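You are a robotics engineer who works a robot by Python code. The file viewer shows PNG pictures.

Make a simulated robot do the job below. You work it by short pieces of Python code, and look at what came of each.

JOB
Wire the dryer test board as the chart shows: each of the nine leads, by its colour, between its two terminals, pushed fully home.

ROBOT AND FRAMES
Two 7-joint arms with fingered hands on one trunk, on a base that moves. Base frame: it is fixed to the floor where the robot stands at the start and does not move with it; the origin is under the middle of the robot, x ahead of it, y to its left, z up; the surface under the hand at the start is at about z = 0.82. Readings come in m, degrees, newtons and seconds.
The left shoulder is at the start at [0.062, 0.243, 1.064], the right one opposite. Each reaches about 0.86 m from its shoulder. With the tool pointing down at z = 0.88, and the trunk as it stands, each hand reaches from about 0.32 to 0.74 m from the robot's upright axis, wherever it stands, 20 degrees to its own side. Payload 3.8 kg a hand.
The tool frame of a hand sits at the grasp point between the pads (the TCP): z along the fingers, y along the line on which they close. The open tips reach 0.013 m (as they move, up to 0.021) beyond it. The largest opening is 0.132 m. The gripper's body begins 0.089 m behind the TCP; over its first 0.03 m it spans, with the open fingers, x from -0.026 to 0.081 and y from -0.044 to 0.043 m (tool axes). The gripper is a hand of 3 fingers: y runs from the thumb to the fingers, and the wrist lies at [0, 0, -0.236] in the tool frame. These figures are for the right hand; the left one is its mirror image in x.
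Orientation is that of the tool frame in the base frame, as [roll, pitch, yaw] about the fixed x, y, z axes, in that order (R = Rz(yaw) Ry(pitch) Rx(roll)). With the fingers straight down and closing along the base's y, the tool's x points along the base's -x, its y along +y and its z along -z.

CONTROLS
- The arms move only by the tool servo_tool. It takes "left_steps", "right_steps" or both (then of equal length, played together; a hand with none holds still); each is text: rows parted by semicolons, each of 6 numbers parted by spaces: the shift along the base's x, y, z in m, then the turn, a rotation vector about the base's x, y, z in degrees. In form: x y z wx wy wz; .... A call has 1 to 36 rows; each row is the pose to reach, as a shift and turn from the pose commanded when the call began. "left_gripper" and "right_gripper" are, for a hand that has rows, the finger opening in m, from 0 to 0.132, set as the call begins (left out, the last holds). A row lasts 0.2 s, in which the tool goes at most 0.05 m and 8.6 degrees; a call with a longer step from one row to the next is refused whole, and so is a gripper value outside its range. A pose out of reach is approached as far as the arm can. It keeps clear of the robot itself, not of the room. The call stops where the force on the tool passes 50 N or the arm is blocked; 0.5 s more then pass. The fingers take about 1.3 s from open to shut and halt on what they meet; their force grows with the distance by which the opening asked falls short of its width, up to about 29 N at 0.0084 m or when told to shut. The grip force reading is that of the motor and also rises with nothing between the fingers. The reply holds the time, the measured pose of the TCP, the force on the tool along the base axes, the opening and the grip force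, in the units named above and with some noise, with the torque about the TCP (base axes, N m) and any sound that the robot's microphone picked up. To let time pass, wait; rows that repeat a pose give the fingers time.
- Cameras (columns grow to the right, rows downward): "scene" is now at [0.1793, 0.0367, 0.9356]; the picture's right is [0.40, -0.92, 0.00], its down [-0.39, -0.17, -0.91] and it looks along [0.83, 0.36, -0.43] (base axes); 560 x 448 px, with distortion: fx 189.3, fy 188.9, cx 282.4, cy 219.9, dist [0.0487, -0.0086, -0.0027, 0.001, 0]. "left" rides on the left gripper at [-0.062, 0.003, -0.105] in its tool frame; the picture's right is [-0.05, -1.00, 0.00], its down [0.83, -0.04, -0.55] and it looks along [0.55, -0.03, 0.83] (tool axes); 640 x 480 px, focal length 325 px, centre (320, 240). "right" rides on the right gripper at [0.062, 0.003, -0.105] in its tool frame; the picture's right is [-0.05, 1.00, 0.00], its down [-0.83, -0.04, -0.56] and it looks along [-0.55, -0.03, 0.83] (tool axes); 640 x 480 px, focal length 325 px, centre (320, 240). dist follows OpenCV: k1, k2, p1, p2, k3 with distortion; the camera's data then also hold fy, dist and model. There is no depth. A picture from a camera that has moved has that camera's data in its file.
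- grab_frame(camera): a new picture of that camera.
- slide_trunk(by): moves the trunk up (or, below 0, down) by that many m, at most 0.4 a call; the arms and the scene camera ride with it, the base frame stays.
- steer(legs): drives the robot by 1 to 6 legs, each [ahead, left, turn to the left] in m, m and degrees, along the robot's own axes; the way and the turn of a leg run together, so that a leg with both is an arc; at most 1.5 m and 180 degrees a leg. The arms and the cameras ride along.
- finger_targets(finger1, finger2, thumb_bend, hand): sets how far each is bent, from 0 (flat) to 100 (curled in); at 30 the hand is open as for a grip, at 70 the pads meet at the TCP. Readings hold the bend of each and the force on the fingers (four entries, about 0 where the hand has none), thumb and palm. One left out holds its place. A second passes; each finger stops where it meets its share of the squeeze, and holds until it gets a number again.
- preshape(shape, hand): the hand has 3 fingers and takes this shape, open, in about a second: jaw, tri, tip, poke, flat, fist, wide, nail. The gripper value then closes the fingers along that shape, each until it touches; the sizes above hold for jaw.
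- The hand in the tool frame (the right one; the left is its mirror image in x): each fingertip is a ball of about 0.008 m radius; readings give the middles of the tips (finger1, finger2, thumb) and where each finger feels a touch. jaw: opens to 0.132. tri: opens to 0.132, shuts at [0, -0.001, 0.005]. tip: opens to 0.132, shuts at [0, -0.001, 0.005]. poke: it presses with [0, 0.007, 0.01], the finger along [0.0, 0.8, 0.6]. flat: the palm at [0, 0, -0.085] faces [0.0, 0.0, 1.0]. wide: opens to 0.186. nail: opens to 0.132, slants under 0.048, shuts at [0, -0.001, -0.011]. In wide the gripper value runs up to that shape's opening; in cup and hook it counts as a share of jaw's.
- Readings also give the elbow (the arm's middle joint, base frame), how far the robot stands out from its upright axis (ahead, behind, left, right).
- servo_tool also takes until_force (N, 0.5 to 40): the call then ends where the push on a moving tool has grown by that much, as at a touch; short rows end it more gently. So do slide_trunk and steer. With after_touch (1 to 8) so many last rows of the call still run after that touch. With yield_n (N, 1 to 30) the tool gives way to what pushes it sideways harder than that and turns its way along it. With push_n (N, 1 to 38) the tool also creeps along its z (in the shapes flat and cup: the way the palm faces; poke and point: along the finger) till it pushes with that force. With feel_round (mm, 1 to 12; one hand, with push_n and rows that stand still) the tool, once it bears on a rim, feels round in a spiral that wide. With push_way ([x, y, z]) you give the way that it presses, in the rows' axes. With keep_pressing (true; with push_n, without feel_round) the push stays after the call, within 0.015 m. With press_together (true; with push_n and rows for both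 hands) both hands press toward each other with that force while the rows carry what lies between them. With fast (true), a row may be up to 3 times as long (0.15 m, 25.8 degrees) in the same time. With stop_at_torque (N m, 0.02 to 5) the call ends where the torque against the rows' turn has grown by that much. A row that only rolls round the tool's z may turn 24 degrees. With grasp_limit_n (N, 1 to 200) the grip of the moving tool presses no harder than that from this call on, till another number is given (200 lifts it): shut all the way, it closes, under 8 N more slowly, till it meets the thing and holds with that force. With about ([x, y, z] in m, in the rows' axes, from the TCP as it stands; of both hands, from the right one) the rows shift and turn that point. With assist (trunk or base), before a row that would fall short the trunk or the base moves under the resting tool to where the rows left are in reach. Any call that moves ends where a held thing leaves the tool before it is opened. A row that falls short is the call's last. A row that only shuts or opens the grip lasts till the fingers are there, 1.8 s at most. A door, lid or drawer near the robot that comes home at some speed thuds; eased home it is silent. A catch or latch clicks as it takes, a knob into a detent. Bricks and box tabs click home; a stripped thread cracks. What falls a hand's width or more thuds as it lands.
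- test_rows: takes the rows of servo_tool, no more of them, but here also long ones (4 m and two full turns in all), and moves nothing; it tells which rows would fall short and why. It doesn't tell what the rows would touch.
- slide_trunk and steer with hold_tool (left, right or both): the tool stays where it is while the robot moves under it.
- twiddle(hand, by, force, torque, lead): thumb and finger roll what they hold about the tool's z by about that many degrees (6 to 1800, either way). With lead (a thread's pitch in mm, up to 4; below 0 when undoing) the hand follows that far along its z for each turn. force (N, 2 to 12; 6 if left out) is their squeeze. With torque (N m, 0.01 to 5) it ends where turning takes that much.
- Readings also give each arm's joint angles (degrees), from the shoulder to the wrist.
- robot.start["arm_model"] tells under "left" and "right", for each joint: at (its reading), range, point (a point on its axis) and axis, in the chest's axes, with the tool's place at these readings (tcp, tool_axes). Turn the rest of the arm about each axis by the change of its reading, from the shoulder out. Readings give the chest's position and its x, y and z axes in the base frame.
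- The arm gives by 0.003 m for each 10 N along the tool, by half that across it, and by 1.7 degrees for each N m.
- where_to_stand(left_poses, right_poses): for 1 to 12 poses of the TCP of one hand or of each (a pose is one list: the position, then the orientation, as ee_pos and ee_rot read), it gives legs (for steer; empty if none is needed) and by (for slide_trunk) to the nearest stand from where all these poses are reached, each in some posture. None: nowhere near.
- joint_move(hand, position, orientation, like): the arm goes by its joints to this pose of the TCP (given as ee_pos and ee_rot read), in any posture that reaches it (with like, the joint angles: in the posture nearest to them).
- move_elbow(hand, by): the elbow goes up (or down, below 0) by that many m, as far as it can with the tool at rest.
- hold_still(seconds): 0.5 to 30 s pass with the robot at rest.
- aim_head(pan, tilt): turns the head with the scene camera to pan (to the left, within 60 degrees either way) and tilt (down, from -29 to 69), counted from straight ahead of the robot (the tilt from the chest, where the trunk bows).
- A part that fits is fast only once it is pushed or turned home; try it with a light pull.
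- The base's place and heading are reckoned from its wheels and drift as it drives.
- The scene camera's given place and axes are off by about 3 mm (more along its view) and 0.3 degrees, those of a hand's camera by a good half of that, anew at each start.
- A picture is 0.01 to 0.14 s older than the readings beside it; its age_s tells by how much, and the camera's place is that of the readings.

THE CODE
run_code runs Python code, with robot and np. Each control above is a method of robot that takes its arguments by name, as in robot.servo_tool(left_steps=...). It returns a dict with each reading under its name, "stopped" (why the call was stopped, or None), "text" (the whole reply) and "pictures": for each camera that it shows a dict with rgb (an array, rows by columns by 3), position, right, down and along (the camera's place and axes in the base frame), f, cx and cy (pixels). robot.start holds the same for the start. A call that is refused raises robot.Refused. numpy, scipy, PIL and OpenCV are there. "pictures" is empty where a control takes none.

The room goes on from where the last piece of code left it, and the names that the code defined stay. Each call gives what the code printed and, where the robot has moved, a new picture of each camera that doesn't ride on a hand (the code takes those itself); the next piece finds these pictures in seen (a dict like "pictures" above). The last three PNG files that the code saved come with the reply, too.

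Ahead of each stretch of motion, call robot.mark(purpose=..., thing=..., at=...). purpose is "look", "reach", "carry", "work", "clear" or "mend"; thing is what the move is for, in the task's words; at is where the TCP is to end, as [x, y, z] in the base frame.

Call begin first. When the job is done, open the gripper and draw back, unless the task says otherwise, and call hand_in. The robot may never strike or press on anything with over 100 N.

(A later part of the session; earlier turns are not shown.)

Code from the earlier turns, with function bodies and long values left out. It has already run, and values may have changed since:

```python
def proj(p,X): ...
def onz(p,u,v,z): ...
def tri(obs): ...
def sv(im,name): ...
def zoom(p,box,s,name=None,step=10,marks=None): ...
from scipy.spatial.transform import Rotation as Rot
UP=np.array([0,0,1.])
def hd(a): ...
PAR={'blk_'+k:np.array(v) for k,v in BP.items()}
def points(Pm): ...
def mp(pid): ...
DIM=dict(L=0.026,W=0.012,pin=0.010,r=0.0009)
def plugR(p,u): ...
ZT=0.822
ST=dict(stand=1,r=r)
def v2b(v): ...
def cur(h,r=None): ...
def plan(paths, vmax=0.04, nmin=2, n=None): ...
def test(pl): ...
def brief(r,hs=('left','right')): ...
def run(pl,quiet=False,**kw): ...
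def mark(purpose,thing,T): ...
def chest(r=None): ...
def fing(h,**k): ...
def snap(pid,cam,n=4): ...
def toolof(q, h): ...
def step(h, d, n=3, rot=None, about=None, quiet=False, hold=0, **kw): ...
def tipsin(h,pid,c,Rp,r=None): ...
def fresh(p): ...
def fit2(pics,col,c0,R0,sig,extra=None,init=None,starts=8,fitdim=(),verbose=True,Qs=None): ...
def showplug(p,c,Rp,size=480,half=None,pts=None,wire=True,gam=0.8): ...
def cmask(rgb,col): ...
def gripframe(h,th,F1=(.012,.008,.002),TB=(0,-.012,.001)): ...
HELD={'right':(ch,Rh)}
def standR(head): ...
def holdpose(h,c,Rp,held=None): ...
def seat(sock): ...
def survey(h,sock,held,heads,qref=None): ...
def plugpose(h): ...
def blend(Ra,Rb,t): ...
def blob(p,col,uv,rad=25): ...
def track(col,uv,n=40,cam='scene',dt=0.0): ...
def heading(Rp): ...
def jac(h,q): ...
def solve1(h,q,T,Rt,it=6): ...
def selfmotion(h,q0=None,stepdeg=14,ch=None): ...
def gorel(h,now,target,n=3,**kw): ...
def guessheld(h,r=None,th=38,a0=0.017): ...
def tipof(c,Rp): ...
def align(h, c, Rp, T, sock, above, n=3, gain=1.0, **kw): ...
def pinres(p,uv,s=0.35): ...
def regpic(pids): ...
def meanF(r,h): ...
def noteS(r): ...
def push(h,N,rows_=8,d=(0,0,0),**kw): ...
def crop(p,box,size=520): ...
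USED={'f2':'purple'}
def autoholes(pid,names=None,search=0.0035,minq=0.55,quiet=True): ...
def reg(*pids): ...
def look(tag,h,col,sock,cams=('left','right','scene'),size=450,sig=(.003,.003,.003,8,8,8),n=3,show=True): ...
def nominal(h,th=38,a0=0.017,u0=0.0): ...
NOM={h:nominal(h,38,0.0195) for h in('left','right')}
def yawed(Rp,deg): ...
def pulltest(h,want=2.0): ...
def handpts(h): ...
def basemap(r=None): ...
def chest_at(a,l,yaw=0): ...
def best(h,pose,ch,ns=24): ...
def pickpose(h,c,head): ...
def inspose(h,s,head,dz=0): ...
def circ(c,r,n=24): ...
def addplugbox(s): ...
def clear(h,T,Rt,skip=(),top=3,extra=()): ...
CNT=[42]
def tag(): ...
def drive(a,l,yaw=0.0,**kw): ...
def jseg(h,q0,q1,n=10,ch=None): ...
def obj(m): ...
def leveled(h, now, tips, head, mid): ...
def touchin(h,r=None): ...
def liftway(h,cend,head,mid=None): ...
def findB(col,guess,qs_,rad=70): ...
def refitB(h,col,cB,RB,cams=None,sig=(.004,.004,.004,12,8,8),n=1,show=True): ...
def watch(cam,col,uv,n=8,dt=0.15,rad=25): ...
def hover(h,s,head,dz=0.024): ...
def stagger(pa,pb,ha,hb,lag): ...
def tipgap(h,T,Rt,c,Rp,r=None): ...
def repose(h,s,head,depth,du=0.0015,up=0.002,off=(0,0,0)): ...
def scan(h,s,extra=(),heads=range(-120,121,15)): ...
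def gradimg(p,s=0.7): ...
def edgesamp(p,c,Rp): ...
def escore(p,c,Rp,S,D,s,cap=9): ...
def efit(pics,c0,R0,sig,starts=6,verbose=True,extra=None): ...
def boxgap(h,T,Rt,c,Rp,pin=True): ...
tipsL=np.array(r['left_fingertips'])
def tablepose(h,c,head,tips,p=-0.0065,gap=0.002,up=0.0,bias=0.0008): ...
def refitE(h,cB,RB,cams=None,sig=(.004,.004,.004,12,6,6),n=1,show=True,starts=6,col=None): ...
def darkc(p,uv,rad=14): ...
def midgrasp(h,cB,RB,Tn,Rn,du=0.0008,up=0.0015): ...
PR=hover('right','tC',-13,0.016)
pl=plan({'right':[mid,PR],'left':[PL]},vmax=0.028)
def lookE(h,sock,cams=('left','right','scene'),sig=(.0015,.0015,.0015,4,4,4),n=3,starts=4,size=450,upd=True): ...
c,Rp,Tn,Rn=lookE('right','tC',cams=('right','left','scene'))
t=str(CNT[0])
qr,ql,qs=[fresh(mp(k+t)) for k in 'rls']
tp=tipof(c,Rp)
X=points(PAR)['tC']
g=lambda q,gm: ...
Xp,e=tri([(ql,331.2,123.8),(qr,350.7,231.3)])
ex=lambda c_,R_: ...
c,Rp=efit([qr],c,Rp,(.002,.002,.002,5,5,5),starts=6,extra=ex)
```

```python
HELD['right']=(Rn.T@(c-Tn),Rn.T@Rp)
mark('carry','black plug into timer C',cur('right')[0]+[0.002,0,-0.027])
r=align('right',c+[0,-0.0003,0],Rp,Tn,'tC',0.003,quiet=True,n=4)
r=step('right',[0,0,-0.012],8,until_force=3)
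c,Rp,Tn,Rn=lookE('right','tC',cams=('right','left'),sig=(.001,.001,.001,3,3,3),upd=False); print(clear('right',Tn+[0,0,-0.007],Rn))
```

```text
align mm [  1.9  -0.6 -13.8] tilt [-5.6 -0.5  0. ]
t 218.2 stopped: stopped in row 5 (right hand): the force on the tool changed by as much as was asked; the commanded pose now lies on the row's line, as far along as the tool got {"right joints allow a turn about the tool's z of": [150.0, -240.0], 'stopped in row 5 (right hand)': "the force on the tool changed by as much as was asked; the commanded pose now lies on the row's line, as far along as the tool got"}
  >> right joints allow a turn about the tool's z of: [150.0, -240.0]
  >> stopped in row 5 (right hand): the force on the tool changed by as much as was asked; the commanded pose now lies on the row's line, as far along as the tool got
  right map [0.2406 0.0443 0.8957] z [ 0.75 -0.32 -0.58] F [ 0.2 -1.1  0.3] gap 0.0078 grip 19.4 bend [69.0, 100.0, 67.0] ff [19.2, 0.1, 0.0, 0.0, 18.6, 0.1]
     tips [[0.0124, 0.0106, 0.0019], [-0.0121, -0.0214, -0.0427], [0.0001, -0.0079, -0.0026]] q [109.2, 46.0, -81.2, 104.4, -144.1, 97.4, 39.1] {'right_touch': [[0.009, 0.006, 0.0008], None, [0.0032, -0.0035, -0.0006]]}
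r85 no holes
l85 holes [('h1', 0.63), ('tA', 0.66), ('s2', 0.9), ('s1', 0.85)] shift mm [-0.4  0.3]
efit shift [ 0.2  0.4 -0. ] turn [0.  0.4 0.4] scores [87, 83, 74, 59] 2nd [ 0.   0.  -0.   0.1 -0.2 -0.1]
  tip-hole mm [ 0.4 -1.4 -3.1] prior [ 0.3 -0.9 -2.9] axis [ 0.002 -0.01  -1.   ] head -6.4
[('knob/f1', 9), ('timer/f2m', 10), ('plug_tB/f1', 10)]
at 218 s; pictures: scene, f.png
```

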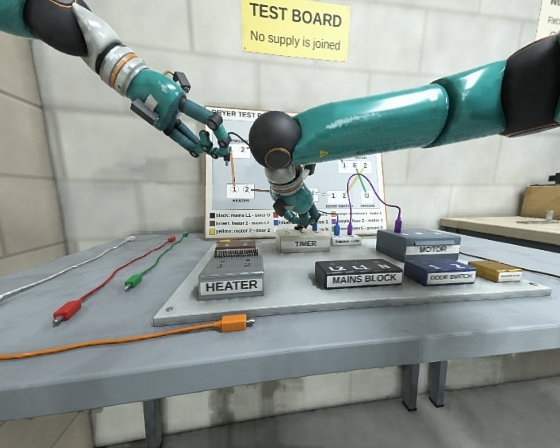

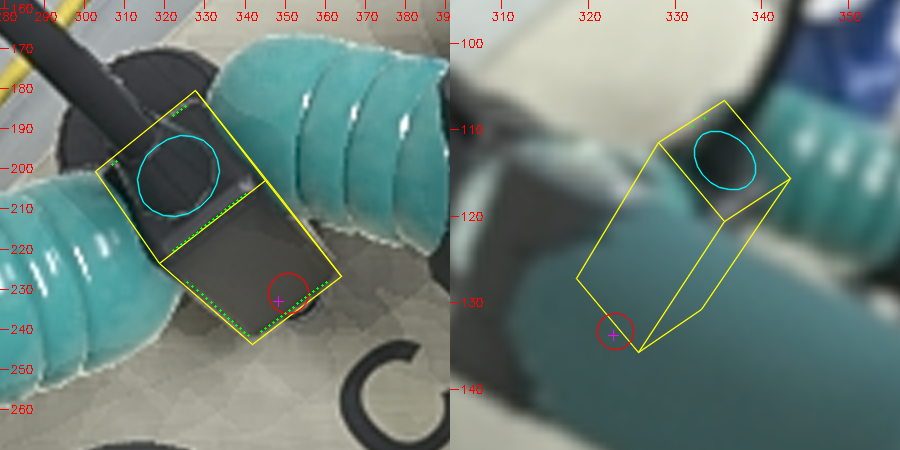

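```python
def home(h,sock,col,N=16,d=(0,0,0)):
    mark('work','press %s plug home in %s'%(col,NAME[sock]),cur(h)[0]+[0,0,-0.007])
    r=push(h,N,10,d=d); print(touchin(h)); return any('snap' in s for s in noteS(r))
NAME=dict(G='ground G',d1='door 1',d2='door 2',m1='motor 1',m2='motor 2',mE='motor E',f1='fuse 1',f2='fuse 2',N='mains N',L1='mains L1',L2='mains L2',h1='heater 1',h2='heater 2',tA='timer A',tB='timer B',tC='timer C',s1='thermostat 1',s2='thermostat 2')
ok=home('right','tC','black')
c,Rp,Tn,Rn=lookE('right','tC',cams=('right','left'),sig=(.002,.002,.002,4,4,4),upd=False)
if ok:
    mark('work','light pull on black plug in timer C',cur('right')[0]+[0,0,0.006]); print(pulltest('right'))
```

```text
push 16 down 14.3 z [0.2392 0.0396 0.8814] F [-1.  -2.7 11.2] [18.5, 0.0, 0.0, 0.0, 7.3, 0.0] [0.0118, 0.0043, -0.0017] [0.0007, -0.0162, -0.0038] None ['heard: snap']
[[-11.0, -1.0, -0.8], None, [-11.3, -13.0, -4.5]]
r86 no holes
l86 holes [('G', 0.76), ('m2', 0.73), ('h1', 0.63), ('tA', 0.67), ('s2', 0.87), ('s1', 0.72)] shift mm [-1.4  0.2]
efit shift [-2.4 -5.1 -2.3] turn [-1.6 -4.2 -3. ] scores [84, 33, 18, 8] 2nd [ 2.3  4.9 -0.4  0.5  1.  -2.1]
  tip-hole mm [  0.3   0.6 -14.6] prior [ -1.1  -5.5 -17.1] axis [-0.063  0.054 -0.997] head -5.1
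pull [np.float64(11.2), (np.float64(9.2), np.float64(0.0), []), (np.float64(1.9), np.float64(0.0), []), (np.float64(1.8), np.float64(0.4), []), (np.float64(2.2), np.float64(-1.9), [])] rose 5.7
True
at 224 s; pictures: scene, f.png
```

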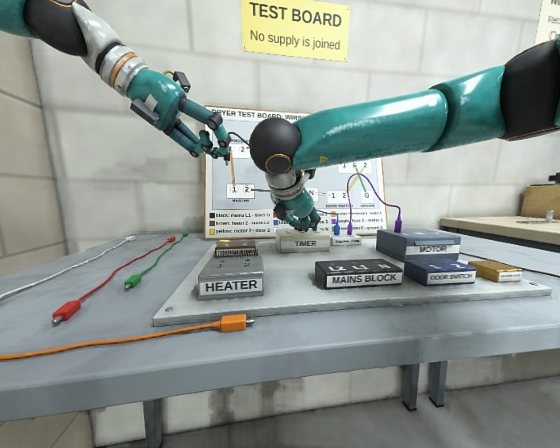

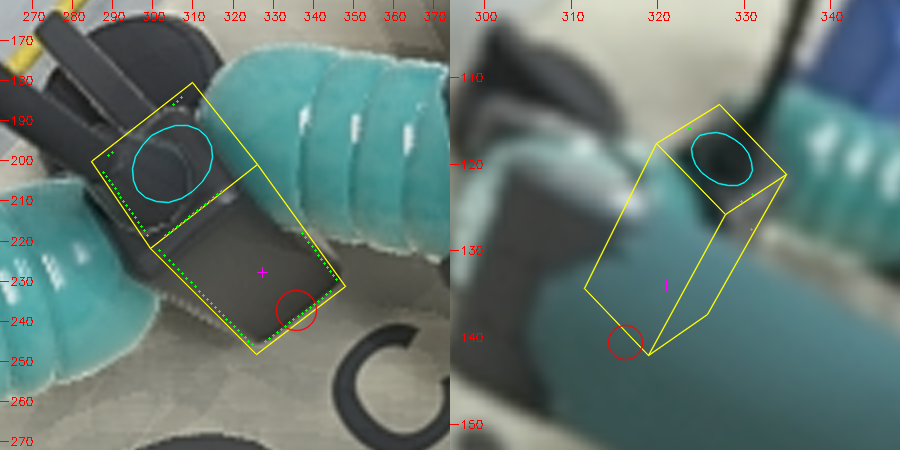

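```python
def letgo(h,sock,col,f1=68.5,th=60,cams=None,head=None):
    mark('clear','%s plug in %s'%(col,NAME[sock]),cur(h)[0]+[-0.05,0,0.05])
    r=fing(h,finger1=f1,thumb_bend=th); USED[sock]=col; addplugbox(sock)
    t=tag(); cams=cams or (h,)
    for c_ in cams: snap(c_[0]+t,c_,3)
    qs_=reg(*[c_[0]+t for c_ in cams]); head=heading(plugpose(h)[1]) if head is None else head
    c,Rp=efit(qs_,seat(sock),standR(head),(.001,.001,.003,25,3,3),starts=8); print('tip-hole',((tipof(c,Rp)-points(PAR)[sock])*1e3).round(1),'head',round(heading(Rp)),tipsin(h,h[0]+t,c,Rp).tolist())
    sv(np.hstack([showplug(q,c,Rp,500,half=110 if c_==h else 40) for q,c_ in zip(qs_,cams)]),'c.png'); return c,Rp
brief(ST['r'],['right'])
c,Rp=letgo('right','tC','black',cams=('right','scene'))
```

```text
t 224.0 stopped: None {"right joints allow a turn about the tool's z of": [150.0, -240.0]}
  >> right joints allow a turn about the tool's z of: [150.0, -240.0]
  right map [0.2404 0.0425 0.8871] z [ 0.74 -0.32 -0.59] F [-2.1 -3.7 -2. ] gap 0.0081 grip 15.1 bend [71.0, 100.0, 63.0] ff [17.0, 0.0, 0.1, 0.0, 13.6, 0.0]
     tips [[0.0121, 0.0079, 0.0009], [-0.0121, -0.0214, -0.0427], [-0.0001, -0.0108, -0.0052]] q [108.5, 45.7, -81.4, 104.0, -144.4, 97.2, 39.2] {'right_touch': [[0.0087, 0.0041, 0.0002], None, [0.0043, -0.0068, -0.0043]]}
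t 225.3 stopped: None {}
  right map [0.2413 0.0457 0.8916] z [ 0.75 -0.32 -0.58] F [ 0.2 -0.9 -1. ] gap 0.0187 grip 0.4 bend [68.0, 100.0, 61.0] ff [1.2, 0.1, 0.0, 0.0, 0.0, 0.0]
     tips [[0.0113, 0.0116, 0.0049], [-0.0121, -0.0214, -0.0427], [0.0006, -0.0191, -0.0011]] q [108.8, 45.7, -81.2, 104.1, -144.5, 97.3, 39.2] {'right_touch': [[0.0075, 0.0065, 0.0038], None, None]}
r87 no holes
s87 holes [('h2', 0.67), ('h1', 0.58)] shift mm [-1.6 -0.1]
efit shift [ 0.7  0.5 -1.3] turn [-2.4 -5.3  1.4] scores [160, 157, 157, 156, 152, 133, 106, 86] 2nd [-0.2  0.   0.6  0.1  0.9 -0. ]
tip-hole [ -0.9  -1.  -10.6] head -4 [[-8.9, 11.0, -0.1], [-28.3, -40.3, 29.8], [-15.6, -20.6, -6.9]]
at 226 s; pictures: scene, c.png
```

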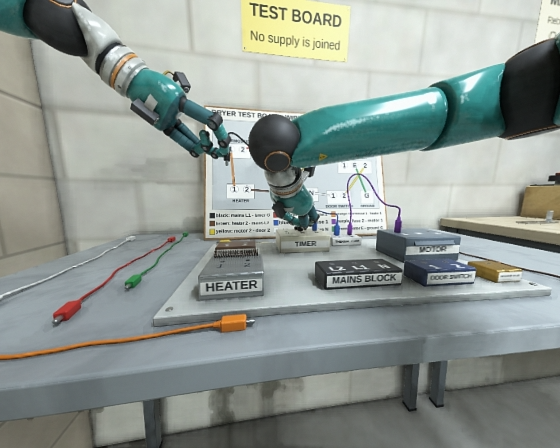

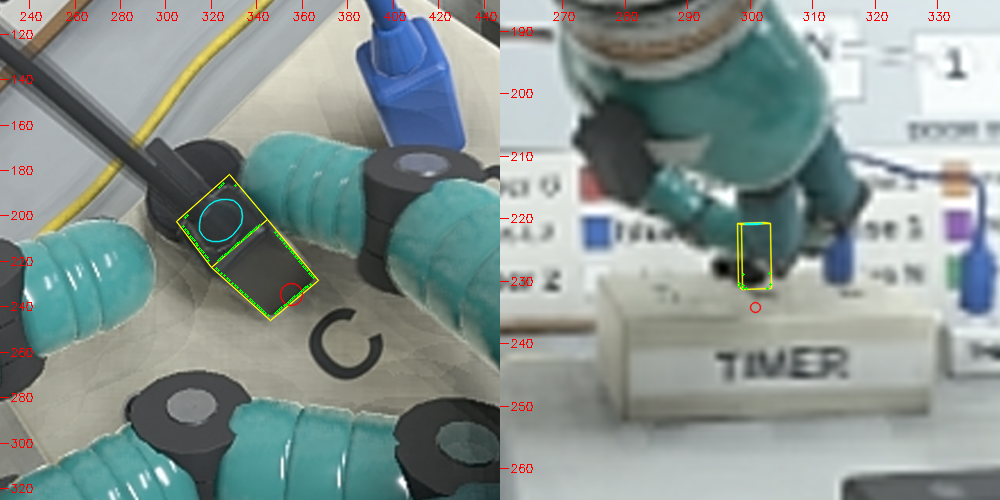

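```python
for hl in(-100,-85,-70,-55):
    P_=holdpose('left',seat('L1'),standR(hl)); print(hl,clear('left',*P_,top=3),best('left',P_,chest()))
TR,RR=cur('right')
waitR=holdpose('right',[0.03,-0.13,1.0],standR(75),NOM['right'])
WR=[(TR+[-0.008,-0.002,0.002],RR),(TR-hd(-10)*0.035+[0,-0.003,0.012],RR),(TR-hd(0)*0.09+[0,-0.005,0.055],yawed(RR,10)),(np.array([0.07,-0.02,0.99]),yawed(RR,50)),waitR]
pR=plan({'right':WR},vmax=0.035)['right']
PL=hover('left','L1',-80,0.016); pL=plan({'left':[(PL[0]+[0.02,0.04,0.055],PL[1]),PL]},vmax=0.028)['left']
pl=stagger(pR,pL,'right','left',8); print(len(pR),len(pL),test(pl)); print([clear('right',*p,top=1)[0] for p in pR]); print([round(float(np.linalg.norm(a[0]-b[0])),2) for a,b in zip(pl['left'],pl['right'])])
```

```text
-100 [('mains/f2m', 6), ('board/f2m', 32), ('heater/lamp', 33)] (40, [87, 37, -55, 103, -96, 50, -84], 0.96)
-85 [('mains/f2m', 5), ('board/f2m', 32), ('heater/lamp', 38)] (30, [83, 35, -54, 113, -122, 53, -55], 0.93)
-70 [('mains/f2m', 5), ('board/f2m', 32), ('table/f2m', 42)] (20, [88, 35, -63, 120, -143, 60, -24], 0.95)
-55 [('mains/f2m', 5), ('board/f2m', 32), ('table/f2m', 42)] (9, [106, 34, -82, 123, -154, 68, 13], 1.04)
15 13 right hand would fall short: row 7, 8, 9, 10, 11, 12, 13, 14, 15, 16, 17, 18, 19, 20, 21 (row 7: joint 4 at its end (1 is at the shoulder); short by 0.019 m and 7.0 degrees; another posture of the arm reaches the last pose; with assist the robot looks for a place from which the rows are in reach)
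left fingertips at the last pose, as now bent (base frame): [[0.454, 0.259, 0.903], [0.405, 0.285, 0.921], [0.431, 0.257, 0.904]]
right fingertips at the last pose, as now bent (base frame): [[0.446, 0.119, 1.005], [0.395, 0.091, 1.026], [0.415, 0.126, 1.009]]
[('plug_tC/f1', -3), ('plug_tC/f1', 17), ('wire_tC/th', 45), ('timer/th', 74), ('mains/f2m', 94), ('mains/f2m', 104), ('mains/f2m', 112), ('mains/f2m', 118), ('mains/f2m', 123), ('door/f2m', 127), ('wire_m1/f1m', 123), ('wire_m1/f1m', 119), ('wire_m1/f1m', 117), ('wire_m1/f1m', 118), ('wire_m1/f1m', 119)]
[0.22, 0.21, 0.2, 0.19, 0.2, 0.21, 0.22, 0.24, 0.25, 0.25, 0.25, 0.25, 0.25, 0.25, 0.24, 0.22, 0.2, 0.19, 0.18, 0.18, 0.18]
at 226 s; pictures: scene
```

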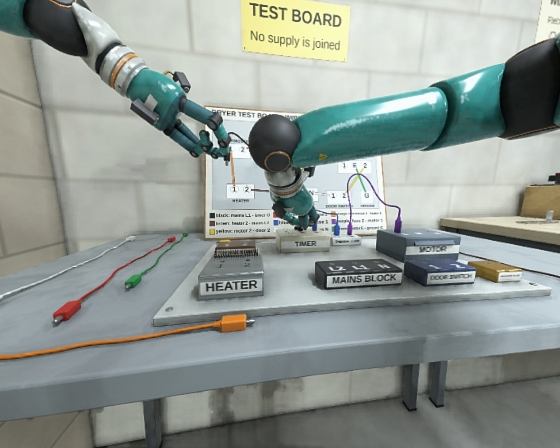

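```python
hp=lambda h,c,head: holdpose(h,c,standR(head),NOM[h])
waitR=hp('right',[0.04,-0.12,1.0],92)
WR=[(TR+[-0.008,-0.003,0.002],RR),(TR-hd(-10)*0.035+[0,-0.003,0.012],RR),hp('right',[0.16,0.04,0.945],5),hp('right',[0.135,0.01,0.995],50),hp('right',[0.085,-0.055,1.015],82),waitR]
pR=plan({'right':WR},vmax=0.035)['right']
PL=hover('left','L1',-85,0.016); pL=plan({'left':[(PL[0]+[0.02,0.04,0.055],PL[1]),PL]},vmax=0.028)['left']
pl=stagger(pR,pL,'right','left',9); print(len(pR),len(pL),test(pl)); print([clear('right',*p,top=1)[0] for p in pR]); print([round(float(np.linalg.norm(a[0]-b[0])),2) for a,b in zip(pl['left'],pl['right'])]); print(((pR[0][0]-TR)*1e3).round(1),((pR[1][0]-TR)*1e3).round(1))
```

```text
18 13 every row is in reach
left fingertips at the last pose, as now bent (base frame): [[0.455, 0.258, 0.903], [0.408, 0.288, 0.921], [0.431, 0.258, 0.904]]
right fingertips at the last pose, as now bent (base frame): [[0.454, 0.135, 1.005], [0.414, 0.093, 1.026], [0.423, 0.132, 1.009]]
[('plug_tC/f1', -3), ('plug_tC/f1', 16), ('timer/th', 45), ('timer/th', 65), ('wire_tC/f1', 79), ('wire_tC/f1', 87), ('wire_tB/f1', 94), ('wire_tB/f1', 99), ('wire_tB/f1', 104), ('wire_tB/f1', 111), ('wire_m1/f1p', 117), ('wire_m1/f2m', 114), ('wire_m1/f2m', 109), ('wire_m1/f2m', 105), ('wire_m1/f2m', 103), ('wire_m1/f1m', 103), ('wire_m1/f1m', 104), ('wire_m1/f1m', 106)]
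[0.22, 0.21, 0.2, 0.2, 0.19, 0.2, 0.2, 0.2, 0.2, 0.2, 0.19, 0.18, 0.17, 0.17, 0.18, 0.19, 0.19, 0.19, 0.17, 0.17, 0.17, 0.17]
[-10.8  -2.8   2.8] [-32.2   2.8  10.9]
at 226 s; pictures: scene
```

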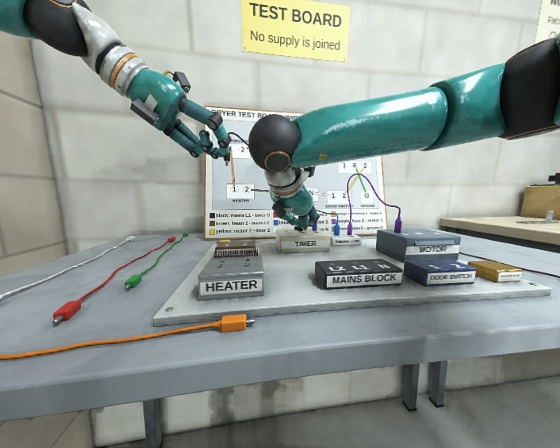

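```python
mark('carry','black lead to mains L1',PL[0])
r=run(pl)
c,Rp,Tn,Rn=lookE('left','L1',cams=('left','right','scene'),sig=(.003,.003,.003,12,12,8),starts=10); t=str(CNT[0]); print(touchin('left'))
sv(np.hstack([np.asarray(mp('r'+t)['rgb']).astype(np.uint8),np.asarray(mp('l'+t)['rgb']).astype(np.uint8)]),'a.png')
```

```text
t 230.4 stopped: None {"left joints allow a turn about the tool's z of": [200.0, -270.0], "right joints allow a turn about the tool's z of": [310.0, -30.0]}
  >> left joints allow a turn about the tool's z of: [200.0, -270.0]
  >> right joints allow a turn about the tool's z of: [310.0, -30.0]
  right map [ 0.0399 -0.1246  1.0023] z [ 0.12  0.79 -0.61] F [-0.7  0.5  0.2] gap 0.0175 grip 0.1 bend [68.0, 100.0, 61.0] ff [0.0, 0.0, 0.0, 0.1, 0.0, 0.0]
     tips [[0.0118, 0.0107, 0.0049], [-0.0121, -0.0214, -0.0427], [0.0006, -0.0191, -0.0011]] q [96.2, 113.7, -71.3, 108.7, -22.0, 64.1, -144.0] {}
  left map [0.0556 0.0088 0.8956] z [ 0.19 -0.79 -0.58] F [-0.4  0.8 -0.2] gap 0.009 grip 9.8 bend [71.0, 100.0, 61.0] ff [10.0, 0.0, 0.1, 0.0, 10.0, 0.0]
     tips [[-0.0121, 0.0063, 0.0018], [0.0122, -0.0218, -0.0438], [0.0, -0.0132, -0.0053]] q [116.7, 46.7, -89.6, 115.1, -123.1, 25.8, -25.9] {'left_touch': [[-0.0095, 0.0016, 0.001], None, [-0.0041, -0.008, -0.0008]]}
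   off target mm [-0.7  0.1  1.1] deg 0.31
   off target mm [-0.3  0.9 -0.7] deg 0.21
l88 holes [('G', 0.7)] shift mm [0.1 0.9]
r88 holes [('d1', 0.76), ('mE', 0.64), ('L1', 0.78)] shift mm [-0.  -0.5]
s88 holes [('h2', 0.63), ('h1', 0.58)] shift mm [-1.  -0.7]
efit shift [-1.5 -1.3  2.4] turn [ 3.6 -3.1  0.7] scores [211, 209, 208, 203, 183, 155, 141, 138, 131, 70] 2nd [ 0.7  0.3 -0.6  0.1 -0.7  0. ]
  tip-hole mm [ 0.1  4.4 18.2] prior [-0.6  0.7 16.6] axis [-0.019  0.052 -0.998] head -88.5
[[-3.3, -5.7, 1.2], None, [-3.2, 5.5, 1.0]]
at 230 s; pictures: scene, f.png, a.png
```

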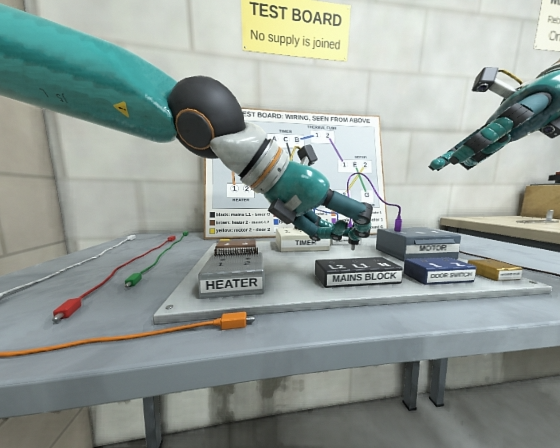

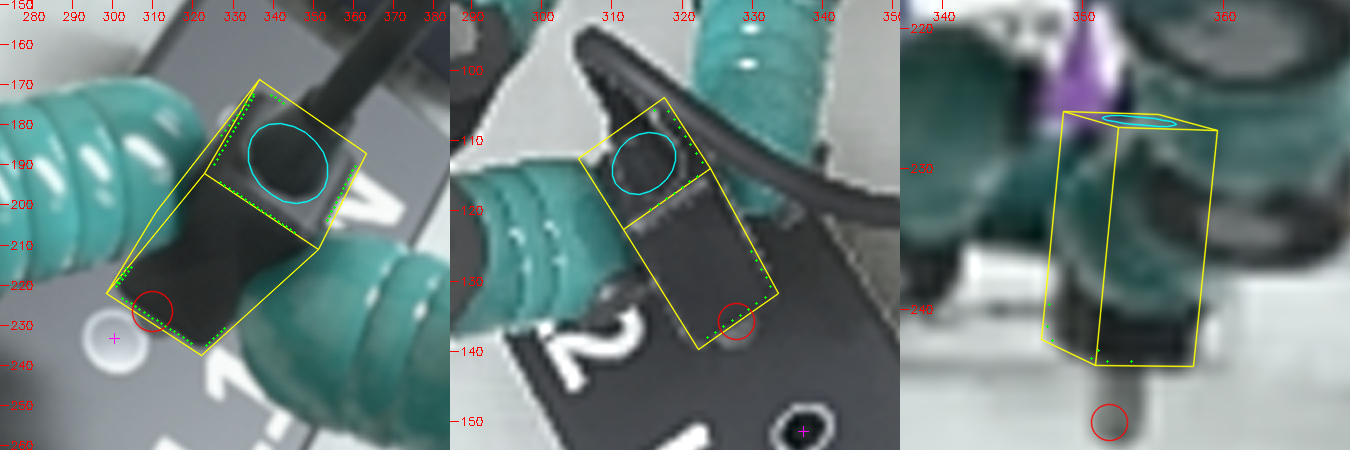

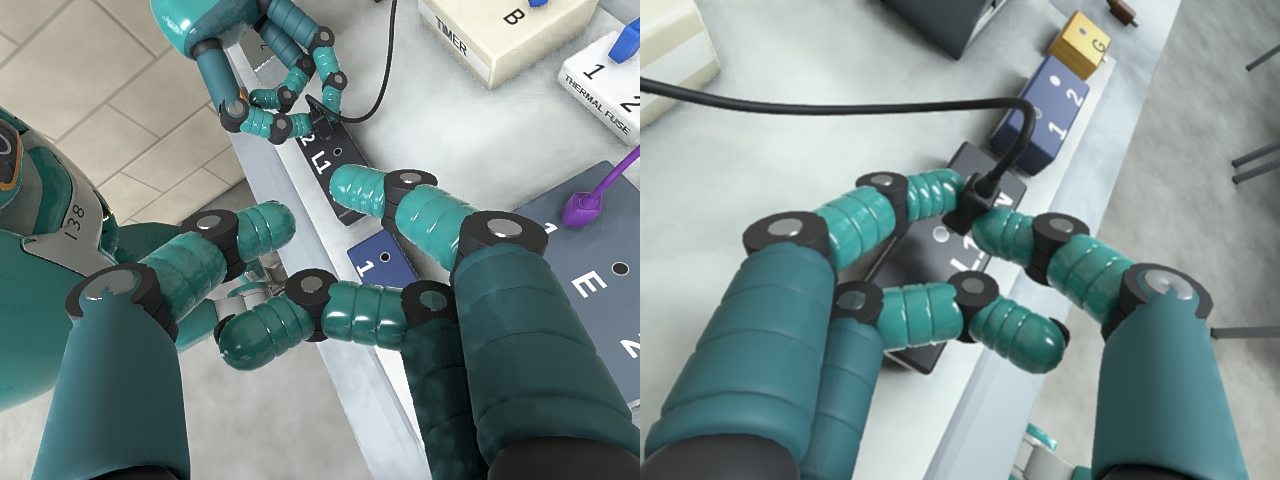

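```python
print(clear('left',*holdpose('left',seat('L1'),standR(-88.5))))
mark('carry','black plug into mains L1',cur('left')[0]+[0,-0.004,-0.028])
r=align('left',c+[0,-0.0006,0],Rp,Tn,'L1',0.003,quiet=True,n=4)
r=step('left',[0,0,-0.012],8,until_force=2.5)
c,Rp,Tn,Rn=lookE('left','L1',cams=('left','right','scene'),sig=(.001,.001,.001,3,3,3)); print(touchin('left'))
```

```text
[('mains/f2m', 0), ('board/f2m', 27), ('heater/lamp', 31)]
align mm [ -0.1  -3.8 -15.2] tilt [-3.  -1.1  0. ]
t 233.4 stopped: stopped in row 6 (left hand): the force on the tool changed by as much as was asked; the commanded pose now lies on the row's line, as far along as the tool got {"left joints allow a turn about the tool's z of": [190.0, -270.0], 'stopped in row 6 (left hand)': "the force on the tool changed by as much as was asked; the commanded pose now lies on the row's line, as far along as the tool got"}
  >> left joints allow a turn about the tool's z of: [190.0, -270.0]
  >> stopped in row 6 (left hand): the force on the tool changed by as much as was asked; the commanded pose now lies on the row's line, as far along as the tool got
  left map [0.0542 0.0041 0.8767] z [ 0.2  -0.82 -0.54] F [ 0.3 -0.1 -1.1] gap 0.009 grip 10.9 bend [71.0, 100.0, 62.0] ff [10.3, 0.0, 0.0, 0.1, 9.9, 0.1]
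     tips [[-0.0115, 0.0069, 0.0027], [0.0122, -0.0218, -0.0438], [0.0, -0.0132, -0.0053]] q [109.2, 45.7, -86.4, 114.9, -132.4, 26.0, -23.8] {'left_touch': [[-0.0099, 0.0023, 0.0012], None, [-0.0035, -0.008, 0.0001]]}
l89 holes [('G', 0.57)] shift mm [-0.8 -2. ]
r89 holes [('d1', 0.77), ('mE', 0.64)] shift mm [ 0.  -0.5]
s89 holes [('L1', 0.56), ('h2', 0.63), ('h1', 0.58)] shift mm [-0.9  0. ]
efit shift [ 0.4  0.  -0.4] turn [-3.7 -1.1 -1.9] scores [163, 163, 157, 115] 2nd [-1.2 -0.1  0.9  0.2  0.3  0.2]
  tip-hole mm [ 0.7 -1.2 -2.3] prior [-0.  -1.3 -1.8] axis [ 0.034  0.025 -0.999] head -84.7
[[-3.5, -6.7, 1.2], None, [-2.9, 5.5, 1.3]]
at 233 s; pictures: scene, f.png
```

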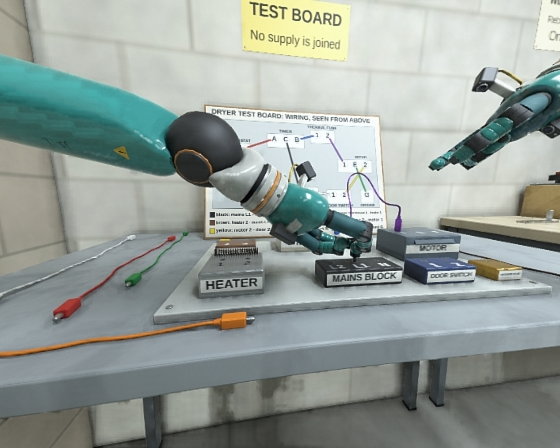

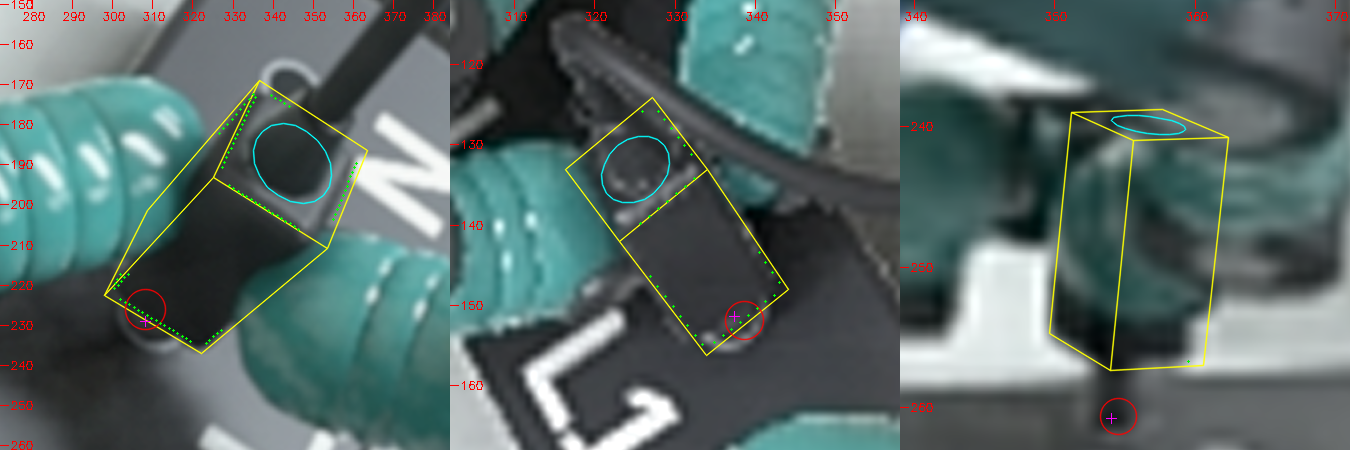

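```python
mark('work','press black plug into mains L1',cur('left')[0]+[0,0,-0.004])
r=push('left',8,6,d=(0,0.0008,0)); print(touchin('left'))
c,Rp,Tn,Rn=lookE('left','L1',cams=('left','right'),sig=(.002,.002,.002,5,6,5),starts=6); print(touchin('left'),clear('left',Tn,Rn))
```

```text
push 8 down 4.2 z [0.0552 0.0044 0.8725] F [0.1 0.6 6.7] [11.2, 0.0, 0.0, 0.0, 11.1, 0.0] [-0.0115, 0.0069, 0.0027] [0.0, -0.0132, -0.0053] None []
[[-3.2, -6.2, 2.5], None, [-3.8, 5.8, 2.3]]
l90 no holes
r90 holes [('d1', 0.79), ('mE', 0.64)] shift mm [ 0.1 -0.8]
efit shift [-0.5  0.   0.1] turn [-0.8  0.2 -0.5] scores [154, 154, 153, 150, 124, 119] 2nd [ 0.   0.  -0.   0.1 -0.   0. ]
  tip-hole mm [ 1.5 -0.9 -5.8] prior [ 1.3 -1.  -6.2] axis [ 0.05   0.015 -0.999] head -84.0
[[-2.7, -6.2, 2.2], None, [-3.4, 5.8, 2.2]] [('mains/f2m', 4), ('board/f2m', 31), ('heater/lamp', 34)]
at 235 s; pictures: scene, f.png
```

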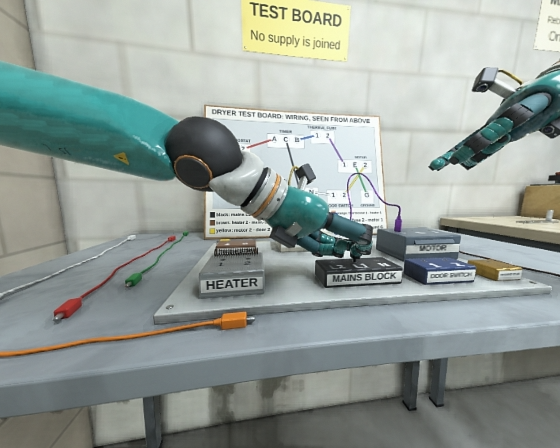

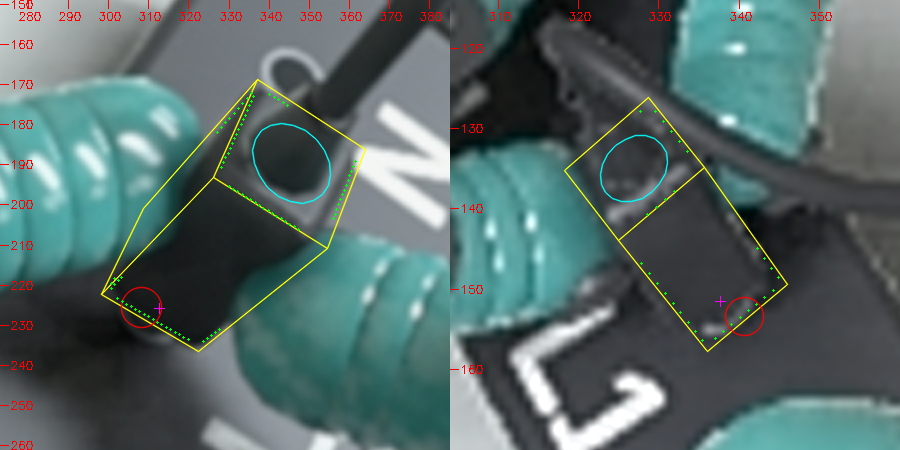

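```python
ok=home('left','L1','black')
c,Rp,Tn,Rn=lookE('left','L1',cams=('left','right'),sig=(.002,.002,.002,5,6,5),starts=6,n=1,upd=False); print(clear('left',Tn,Rn))
```

```text
push 16 down 8.2 z [0.0569 0.0047 0.8643] F [ 1.3  1.8 11.1] [12.7, 5.8, 0.1, 0.0, 11.4, 0.1] [-0.012, 0.0042, 0.0016] [-0.0008, -0.0156, -0.0019] None ['heard: snap']
[[-3.7, -4.0, 1.1], [10.2, -14.4, 52.7], [-3.6, 7.1, 1.1]]
l91 holes [('d2', 0.56), ('N', 0.71)] shift mm [ 0.1 -0.9]
r91 holes [('d1', 0.78), ('mE', 0.64)] shift mm [ 0.4 -0.4]
code132:31: RuntimeWarning: invalid value encountered in divide
  gx,gy=gradimg(p,s); uv=proj(p,c+S@Rp.T); tg=proj(p,c+(S+D*0.001)@Rp.T)-uv; tg/=np.linalg.norm(tg,axis=1,keepdims=True)
efit shift [-3.8  0.8  0.2] turn [ 6.5 -1.4  1.9] scores [130, 121, 94, 89, 89, 84] 2nd [-1.5  0.2  1.  -1.2 -0.1  1. ]
  tip-hole mm [  0.7   0.9 -10.2] prior [  2.6   0.3 -13.9] axis [ 0.02   0.04  -0.999] head -90.3
[('mains/f2m', -4), ('board/f2m', 23), ('heater/lamp', 27)]
at 237 s; pictures: scene, f.png
```

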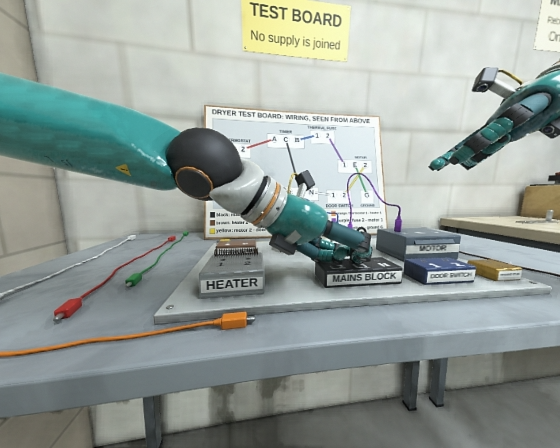

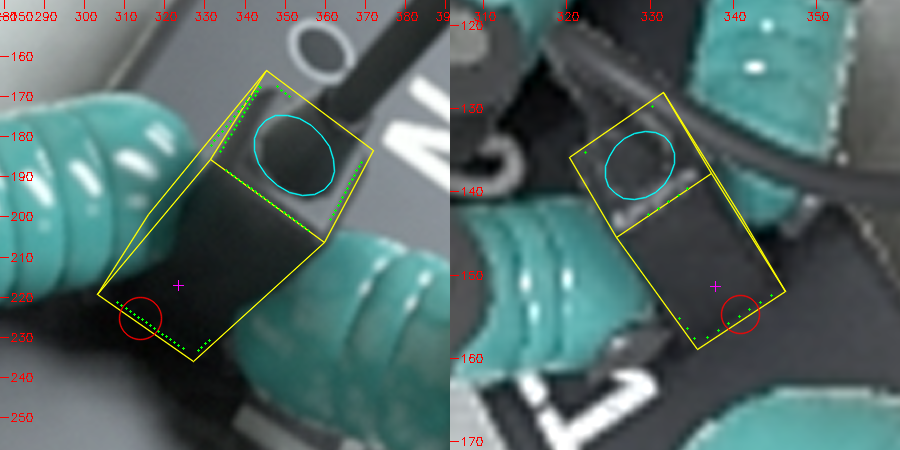

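```python
mark('work','light pull on black plug in mains L1',cur('left')[0]+[0,0,0.006]); ok=pulltest('left'); print(ok)
if ok: c,Rp=letgo('left','L1','black',f1=66,th=60,cams=('left','right'))
```

```text
pull [np.float64(11.1), (np.float64(9.1), np.float64(1.9), []), (np.float64(3.4), np.float64(-1.5), [])] rose 0.7
True
t 240.3 stopped: None {}
  left map [0.0553 0.0045 0.866 ] z [ 0.2  -0.82 -0.54] F [ 0.7 -0.1  0.3] gap 0.0209 grip 0.0 bend [66.0, 100.0, 61.0] ff [0.1, 0.0, 0.1, 0.1, 0.0, 0.1]
     tips [[-0.0118, 0.0147, 0.0046], [0.0121, -0.0214, -0.0431], [0.0002, -0.0179, -0.0017]] q [107.3, 45.2, -85.9, 114.4, -133.6, 26.1, -24.5] {}
l92 holes [('d2', 0.57), ('N', 0.71)] shift mm [-0.3 -0.8]
r92 holes [('d1', 0.79), ('mE', 0.64)] shift mm [ 0.4 -0.9]
efit shift [ 0.1  0.8 -1.1] turn [4.4 1.1 0.2] scores [232, 226, 157, 152, 152, 151, 142, 141] 2nd [-0.9 -0.  -0.1 -0.1 -0.7 -0.1]
tip-hole [ -0.7  -1.6 -10.1] head -88 [[2.5, -19.4, 3.4], [-17.0, 31.7, 37.6], [-2.1, 15.5, 0.4]]
at 240 s; pictures: scene, c.png
```

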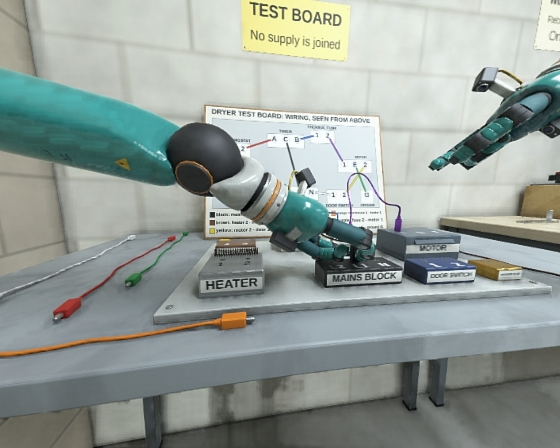

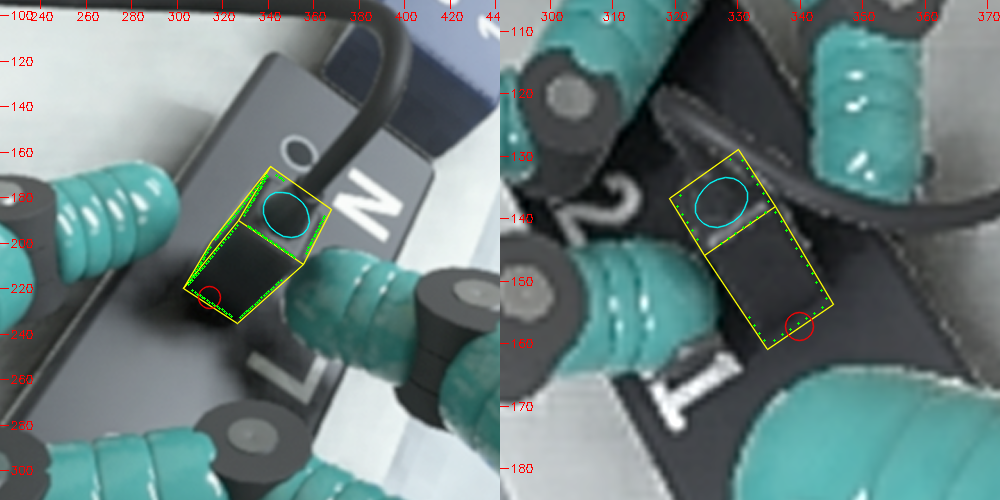

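```python
TIPS0={'left':tipsL.copy(),'right':tipsL*np.array([-1,1,1])}
def tpose(h,c,head,up=0.0,pth=-0.0098,nmid=0.0005,r=None):
    # pick pose: F1's nail on the bench at up=0
    Rt=tablepose(h,c,head,TIPS0[h])[1]; t=np.array((r or ST['r'])[h+'_fingertips']); Rp=plugR(hd(head),UP); s=1 if h=='left' else -1
    f1=Rp.T@Rt@t[0]; th=Rp.T@Rt@t[2]; off=np.array([pth-th[0],s*nmid-(f1[1]+th[1])/2,0.0031-f1[2]+up])
    return np.r_[c[:2],ZT+0.0053]+Rp@off,Rt
t=tag(); snap('s'+t,'scene',4); qs,=reg('s'+t)
cr_=onz(qs,67,311,ZT+0.0053); cr_,Rr_=efit([qs],cr_,plugR(hd(175),UP),(.004,.004,.0003,1,1,12),starts=6); hr_=np.degrees(np.arctan2(Rr_[1,0],Rr_[0,0])); print(cr_,hr_)
sv(showplug(qs,cr_,Rr_,500,half=30),'c.png')
TL,RL=cur('left'); K=tpose('left',cr_,hr_,up=0.018)
WL=[(TL+[0.001,0.012,0.005],RL),(TL+[0,0.04,0.025],RL),(np.array([0.04,0.13,0.97]),blend(RL,K[1],0.15)),(np.array([0.04,0.27,0.97]),blend(RL,K[1],0.7)),(K[0]+[0,-0.008,0.045],K[1]),K]
pl=plan({'left':WL},vmax=0.035); print(len(pl['left']),test(pl)); print([clear('left',*p,top=1)[0] for p in pl['left']])
```

```text
s93 holes [('d2', 0.57), ('h2', 0.59)] shift mm [-0.5 -0.4]
efit shift [-5.3 -4.5  0.1] turn [-0.2  0.1 18.7] scores [115, 113, 113, 113, 113, 113] 2nd [-0.  -0.1 -0.  -0.  -0.   0. ]
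[0.03633616 0.36421469 0.8273788 ] -166.300170860753
23 every row is in reach
left fingertips at the last pose, as now bent (base frame): [[0.384, 0.632, 0.849], [0.423, 0.595, 0.887], [0.402, 0.601, 0.848]]
[('plug_L1/th', 0), ('plug_L1/th', 17), ('coil/f2p', 36), ('coil/f2m', 50), ('coil/f1m', 76), ('coil/f1m', 89), ('coil/f1m', 89), ('coil/f1', 89), ('coil/f1', 88), ('coil/f1', 87), ('coil/f1', 86), ('coil/f1', 86), ('coil/f1', 89), ('coil/f1', 94), ('coil/th', 100), ('coil/th', 104), ('coil/thm', 102), ('coil/thm', 99), ('coil/thm', 98), ('table/f1', 83), ('table/f1', 53), ('table/f1', 29), ('table/f1', 18)]
at 240 s; pictures: scene, c.png
```

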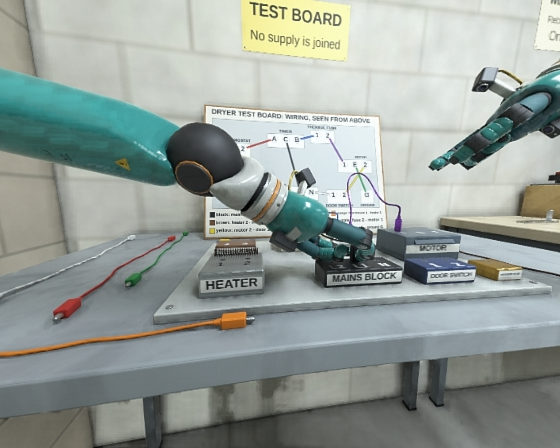

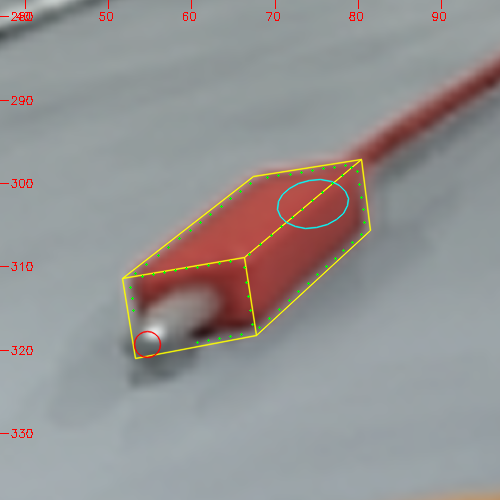

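```python
print(boxgap('left',K[0]-[0,0,0.018],K[1],np.array([0.11,0.338,ZT+0.0056]),plugR(hd(180),UP)))
waitR=hp('right',[0.0,0.125,1.0],90)
pR=plan({'right':[hp('right',[-0.005,-0.05,1.04],90),hp('right',[-0.005,0.06,1.03],90),waitR]},vmax=0.03)['right']
pl2=stagger(pl['left'],pR,'left','right',len(pl['left'])-len(pR)); print(test(pl2)); print([round(float(np.linalg.norm(a[0]-b[0])),2) for a,b in zip(pl2['left'],pl2['right'])])
mark('reach','red lead plug',K[0]-[0,0,0.018])
r=run(pl2)
t=tag(); snap('l'+t,'left',3); snap('r'+t,'right',3); ql,qr=reg('l'+t,'r'+t)
cr_,Rr_=fit2([ql],'red',cr_,Rr_,(.004,.004,.0003,1,1,8)); cr_,Rr_=efit([ql],cr_,Rr_,(.002,.002,.0003,1,1,4),starts=3); hr_=np.degrees(np.arctan2(Rr_[1,0],Rr_[0,0])); print(tipsin('left','l'+t,cr_,Rr_),cr_,hr_)
sv(np.hstack([showplug(ql,cr_,Rr_,480,half=110),np.asarray(qr['rgb']).astype(np.uint8)]),'c.png')
```

```text
(7.5, 'thm')
every row is in reach
left fingertips at the last pose, as now bent (base frame): [[0.384, 0.632, 0.849], [0.423, 0.595, 0.887], [0.402, 0.601, 0.848]]
right fingertips at the last pose, as now bent (base frame): [[0.392, 0.373, 1.004], [0.349, 0.333, 1.026], [0.359, 0.372, 1.008]]
[0.19, 0.2, 0.21, 0.22, 0.23, 0.25, 0.28, 0.3, 0.31, 0.32, 0.34, 0.35, 0.35, 0.35, 0.34, 0.33, 0.32, 0.31, 0.3, 0.3, 0.29, 0.29, 0.29]
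t 245.4 stopped: None {"left joints allow a turn about the tool's z of": [170.0, -200.0], "right joints allow a turn about the tool's z of": [300.0, -100.0]}
  >> left joints allow a turn about the tool's z of: [170.0, -200.0]
  >> right joints allow a turn about the tool's z of: [300.0, -100.0]
  left map [0.0401 0.3618 0.8537] z [-0.59 -0.05 -0.81] F [-0.7 -0.   1.2] gap 0.0206 grip 0.1 bend [66.0, 100.0, 61.0] ff [0.0, 0.1, 0.0, 0.0, 0.0, 0.0]
     tips [[-0.0118, 0.0147, 0.0046], [0.0121, -0.0214, -0.0431], [0.0002, -0.0179, -0.0017]] q [126.4, 60.8, -112.1, 86.6, -43.1, 89.9, -9.9] {}
  right map [7.0000e-04 1.1970e-01 1.0033e+00] z [ 0.14  0.78 -0.61] F [0.3 0.6 1.2] gap 0.0175 grip 0.0 bend [68.0, 100.0, 61.0] ff [0.0, 0.0, 0.0, 0.0, 0.0, 0.0]
     tips [[0.0118, 0.0107, 0.0049], [-0.0121, -0.0214, -0.0427], [0.0006, -0.0191, -0.0011]] q [107.7, 88.7, -65.3, 135.7, -65.7, 36.8, -77.6] {}
   off target mm [ 0.9 -0.9  1.1] deg 0.28
   off target mm [ 0.3 -0.6  2.1] deg 0.49
l94 no holes
r94 holes [('h1', 0.75), ('s2', 0.73), ('s1', 0.73)] shift mm [ 1.2 -0.6]
red shift [-2.5 -0.7  0. ] turn [-0.3  1.1  0.8] sd [0.4 0.1 0.3] [0.7 0.7 0.3] n [(134, 216)] rms 0.38 {}
efit shift [-0.1 -0.2  0.2] turn [-0.9 -0.  -0.5] scores [249, 242, 242] 2nd [ 0.   0.7 -0.2  0.5  0.   1.1]
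[[ -1.6 -15.7  21.1]
 [-25.5  30.7  58.9]
 [ -8.   19.   21.2]] [0.03858229 0.36567902 0.82755358] -166.02588272218972
at 245 s; pictures: scene, c.png
```

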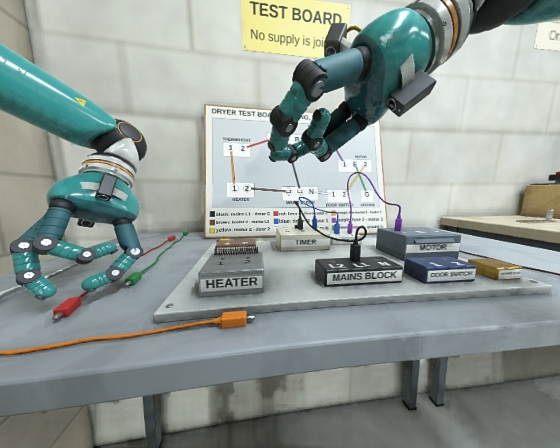

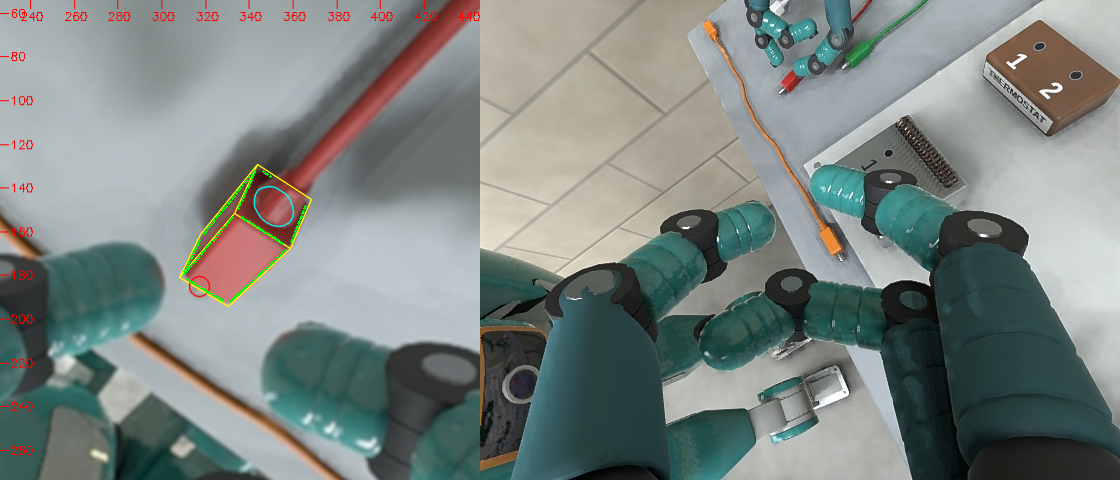

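```python
def pickdown(h,col,c,head,Tn,Rn,**k):
    K=tpose(h,c,head,**k); d=K[0]-Tn; w=Rot.from_matrix(K[1]@Rn.T).as_rotvec(degrees=True); print('move',(d*1e3).round(1),w.round(1)); H=-d[2]; mark('reach',col+' lead plug',K[0])
    zs=list(np.linspace(0,H-0.004,max(int(np.ceil((H-0.004)/0.0045)),2)+1)[1:])+[H+x for x in(-0.002,-0.001,0,0.001,0.002,0.003)]
    f=[min(1,(i+1)/2) for i in range(len(zs))]
    r=robot.servo_tool(**{h+'_steps':'; '.join('%.5f %.5f %.5f %.3f %.3f %.3f'%(*v2b(np.r_[d[:2]*a,-z]),*v2b(w*a)) for z,a in zip(zs,f))},until_force=2.5); ST['r']=r
    print(r['stopped'],cur(h)[0].round(4),meanF(r,h).round(1),r[h+'_finger forces'],r[h+'_fingertips']); return r
def fitlying(h,col,c,Rp,sig=(.002,.003,.0004,1.5,1.5,6),cams=None):
    t=tag(); cams=cams or (h,)
    for c_ in cams: snap(c_[0]+t,c_,3)
    qs_=reg(*[c_[0]+t for c_ in cams]); c,Rp=efit(qs_,c,Rp,sig,starts=5); Tn,Rn=toolof(qs_[0],h); print(tipsin(h,h[0]+t,c,Rp).tolist(),c.round(4),round(np.degrees(np.arctan2(Rp[1,0],Rp[0,0])),1))
    sv(np.hstack([showplug(q,c,Rp,500,half=100 if c_==h else 40) for q,c_ in zip(qs_,cams)]),'c.png'); return c,Rp,Tn,Rn
Tn,Rn=toolof(ql,'left')
r=pickdown('left','red',cr_,hr_,Tn,Rn)
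cr_,Rr_,Tn,Rn=fitlying('left','red',cr_,Rr_)
```

```text
move [  1.6   2.2 -18.6] [-0.1 -0.1  0.4]
stopped in row 10 (left hand): the force on the tool changed by as much as was asked; the commanded pose now lies on the row's line, as far along as the tool got [0.0408 0.3653 0.8347] [-0.6  0.4  1.3] [0.4, 0.0, 0.1, 0.1, 0.0, 0.0] [[-0.0118, 0.0147, 0.005], [0.0121, -0.0214, -0.0431], [-0.001, -0.0179, -0.0035]]
l95 no holes
efit shift [-0.2 -0.4  0.4] turn [ 0.1 -0.2 -0.3] scores [249, 249, 248, 248, 247] 2nd [ 0.   0.  -0.  -0.1  0.   0. ]
[[-1.7, -17.4, 2.1], [-26.4, 28.5, 40.3], [-10.8, 16.7, 3.3]] [0.0387 0.3661 0.828 ] -166.3
at 248 s; pictures: scene, c.png
```

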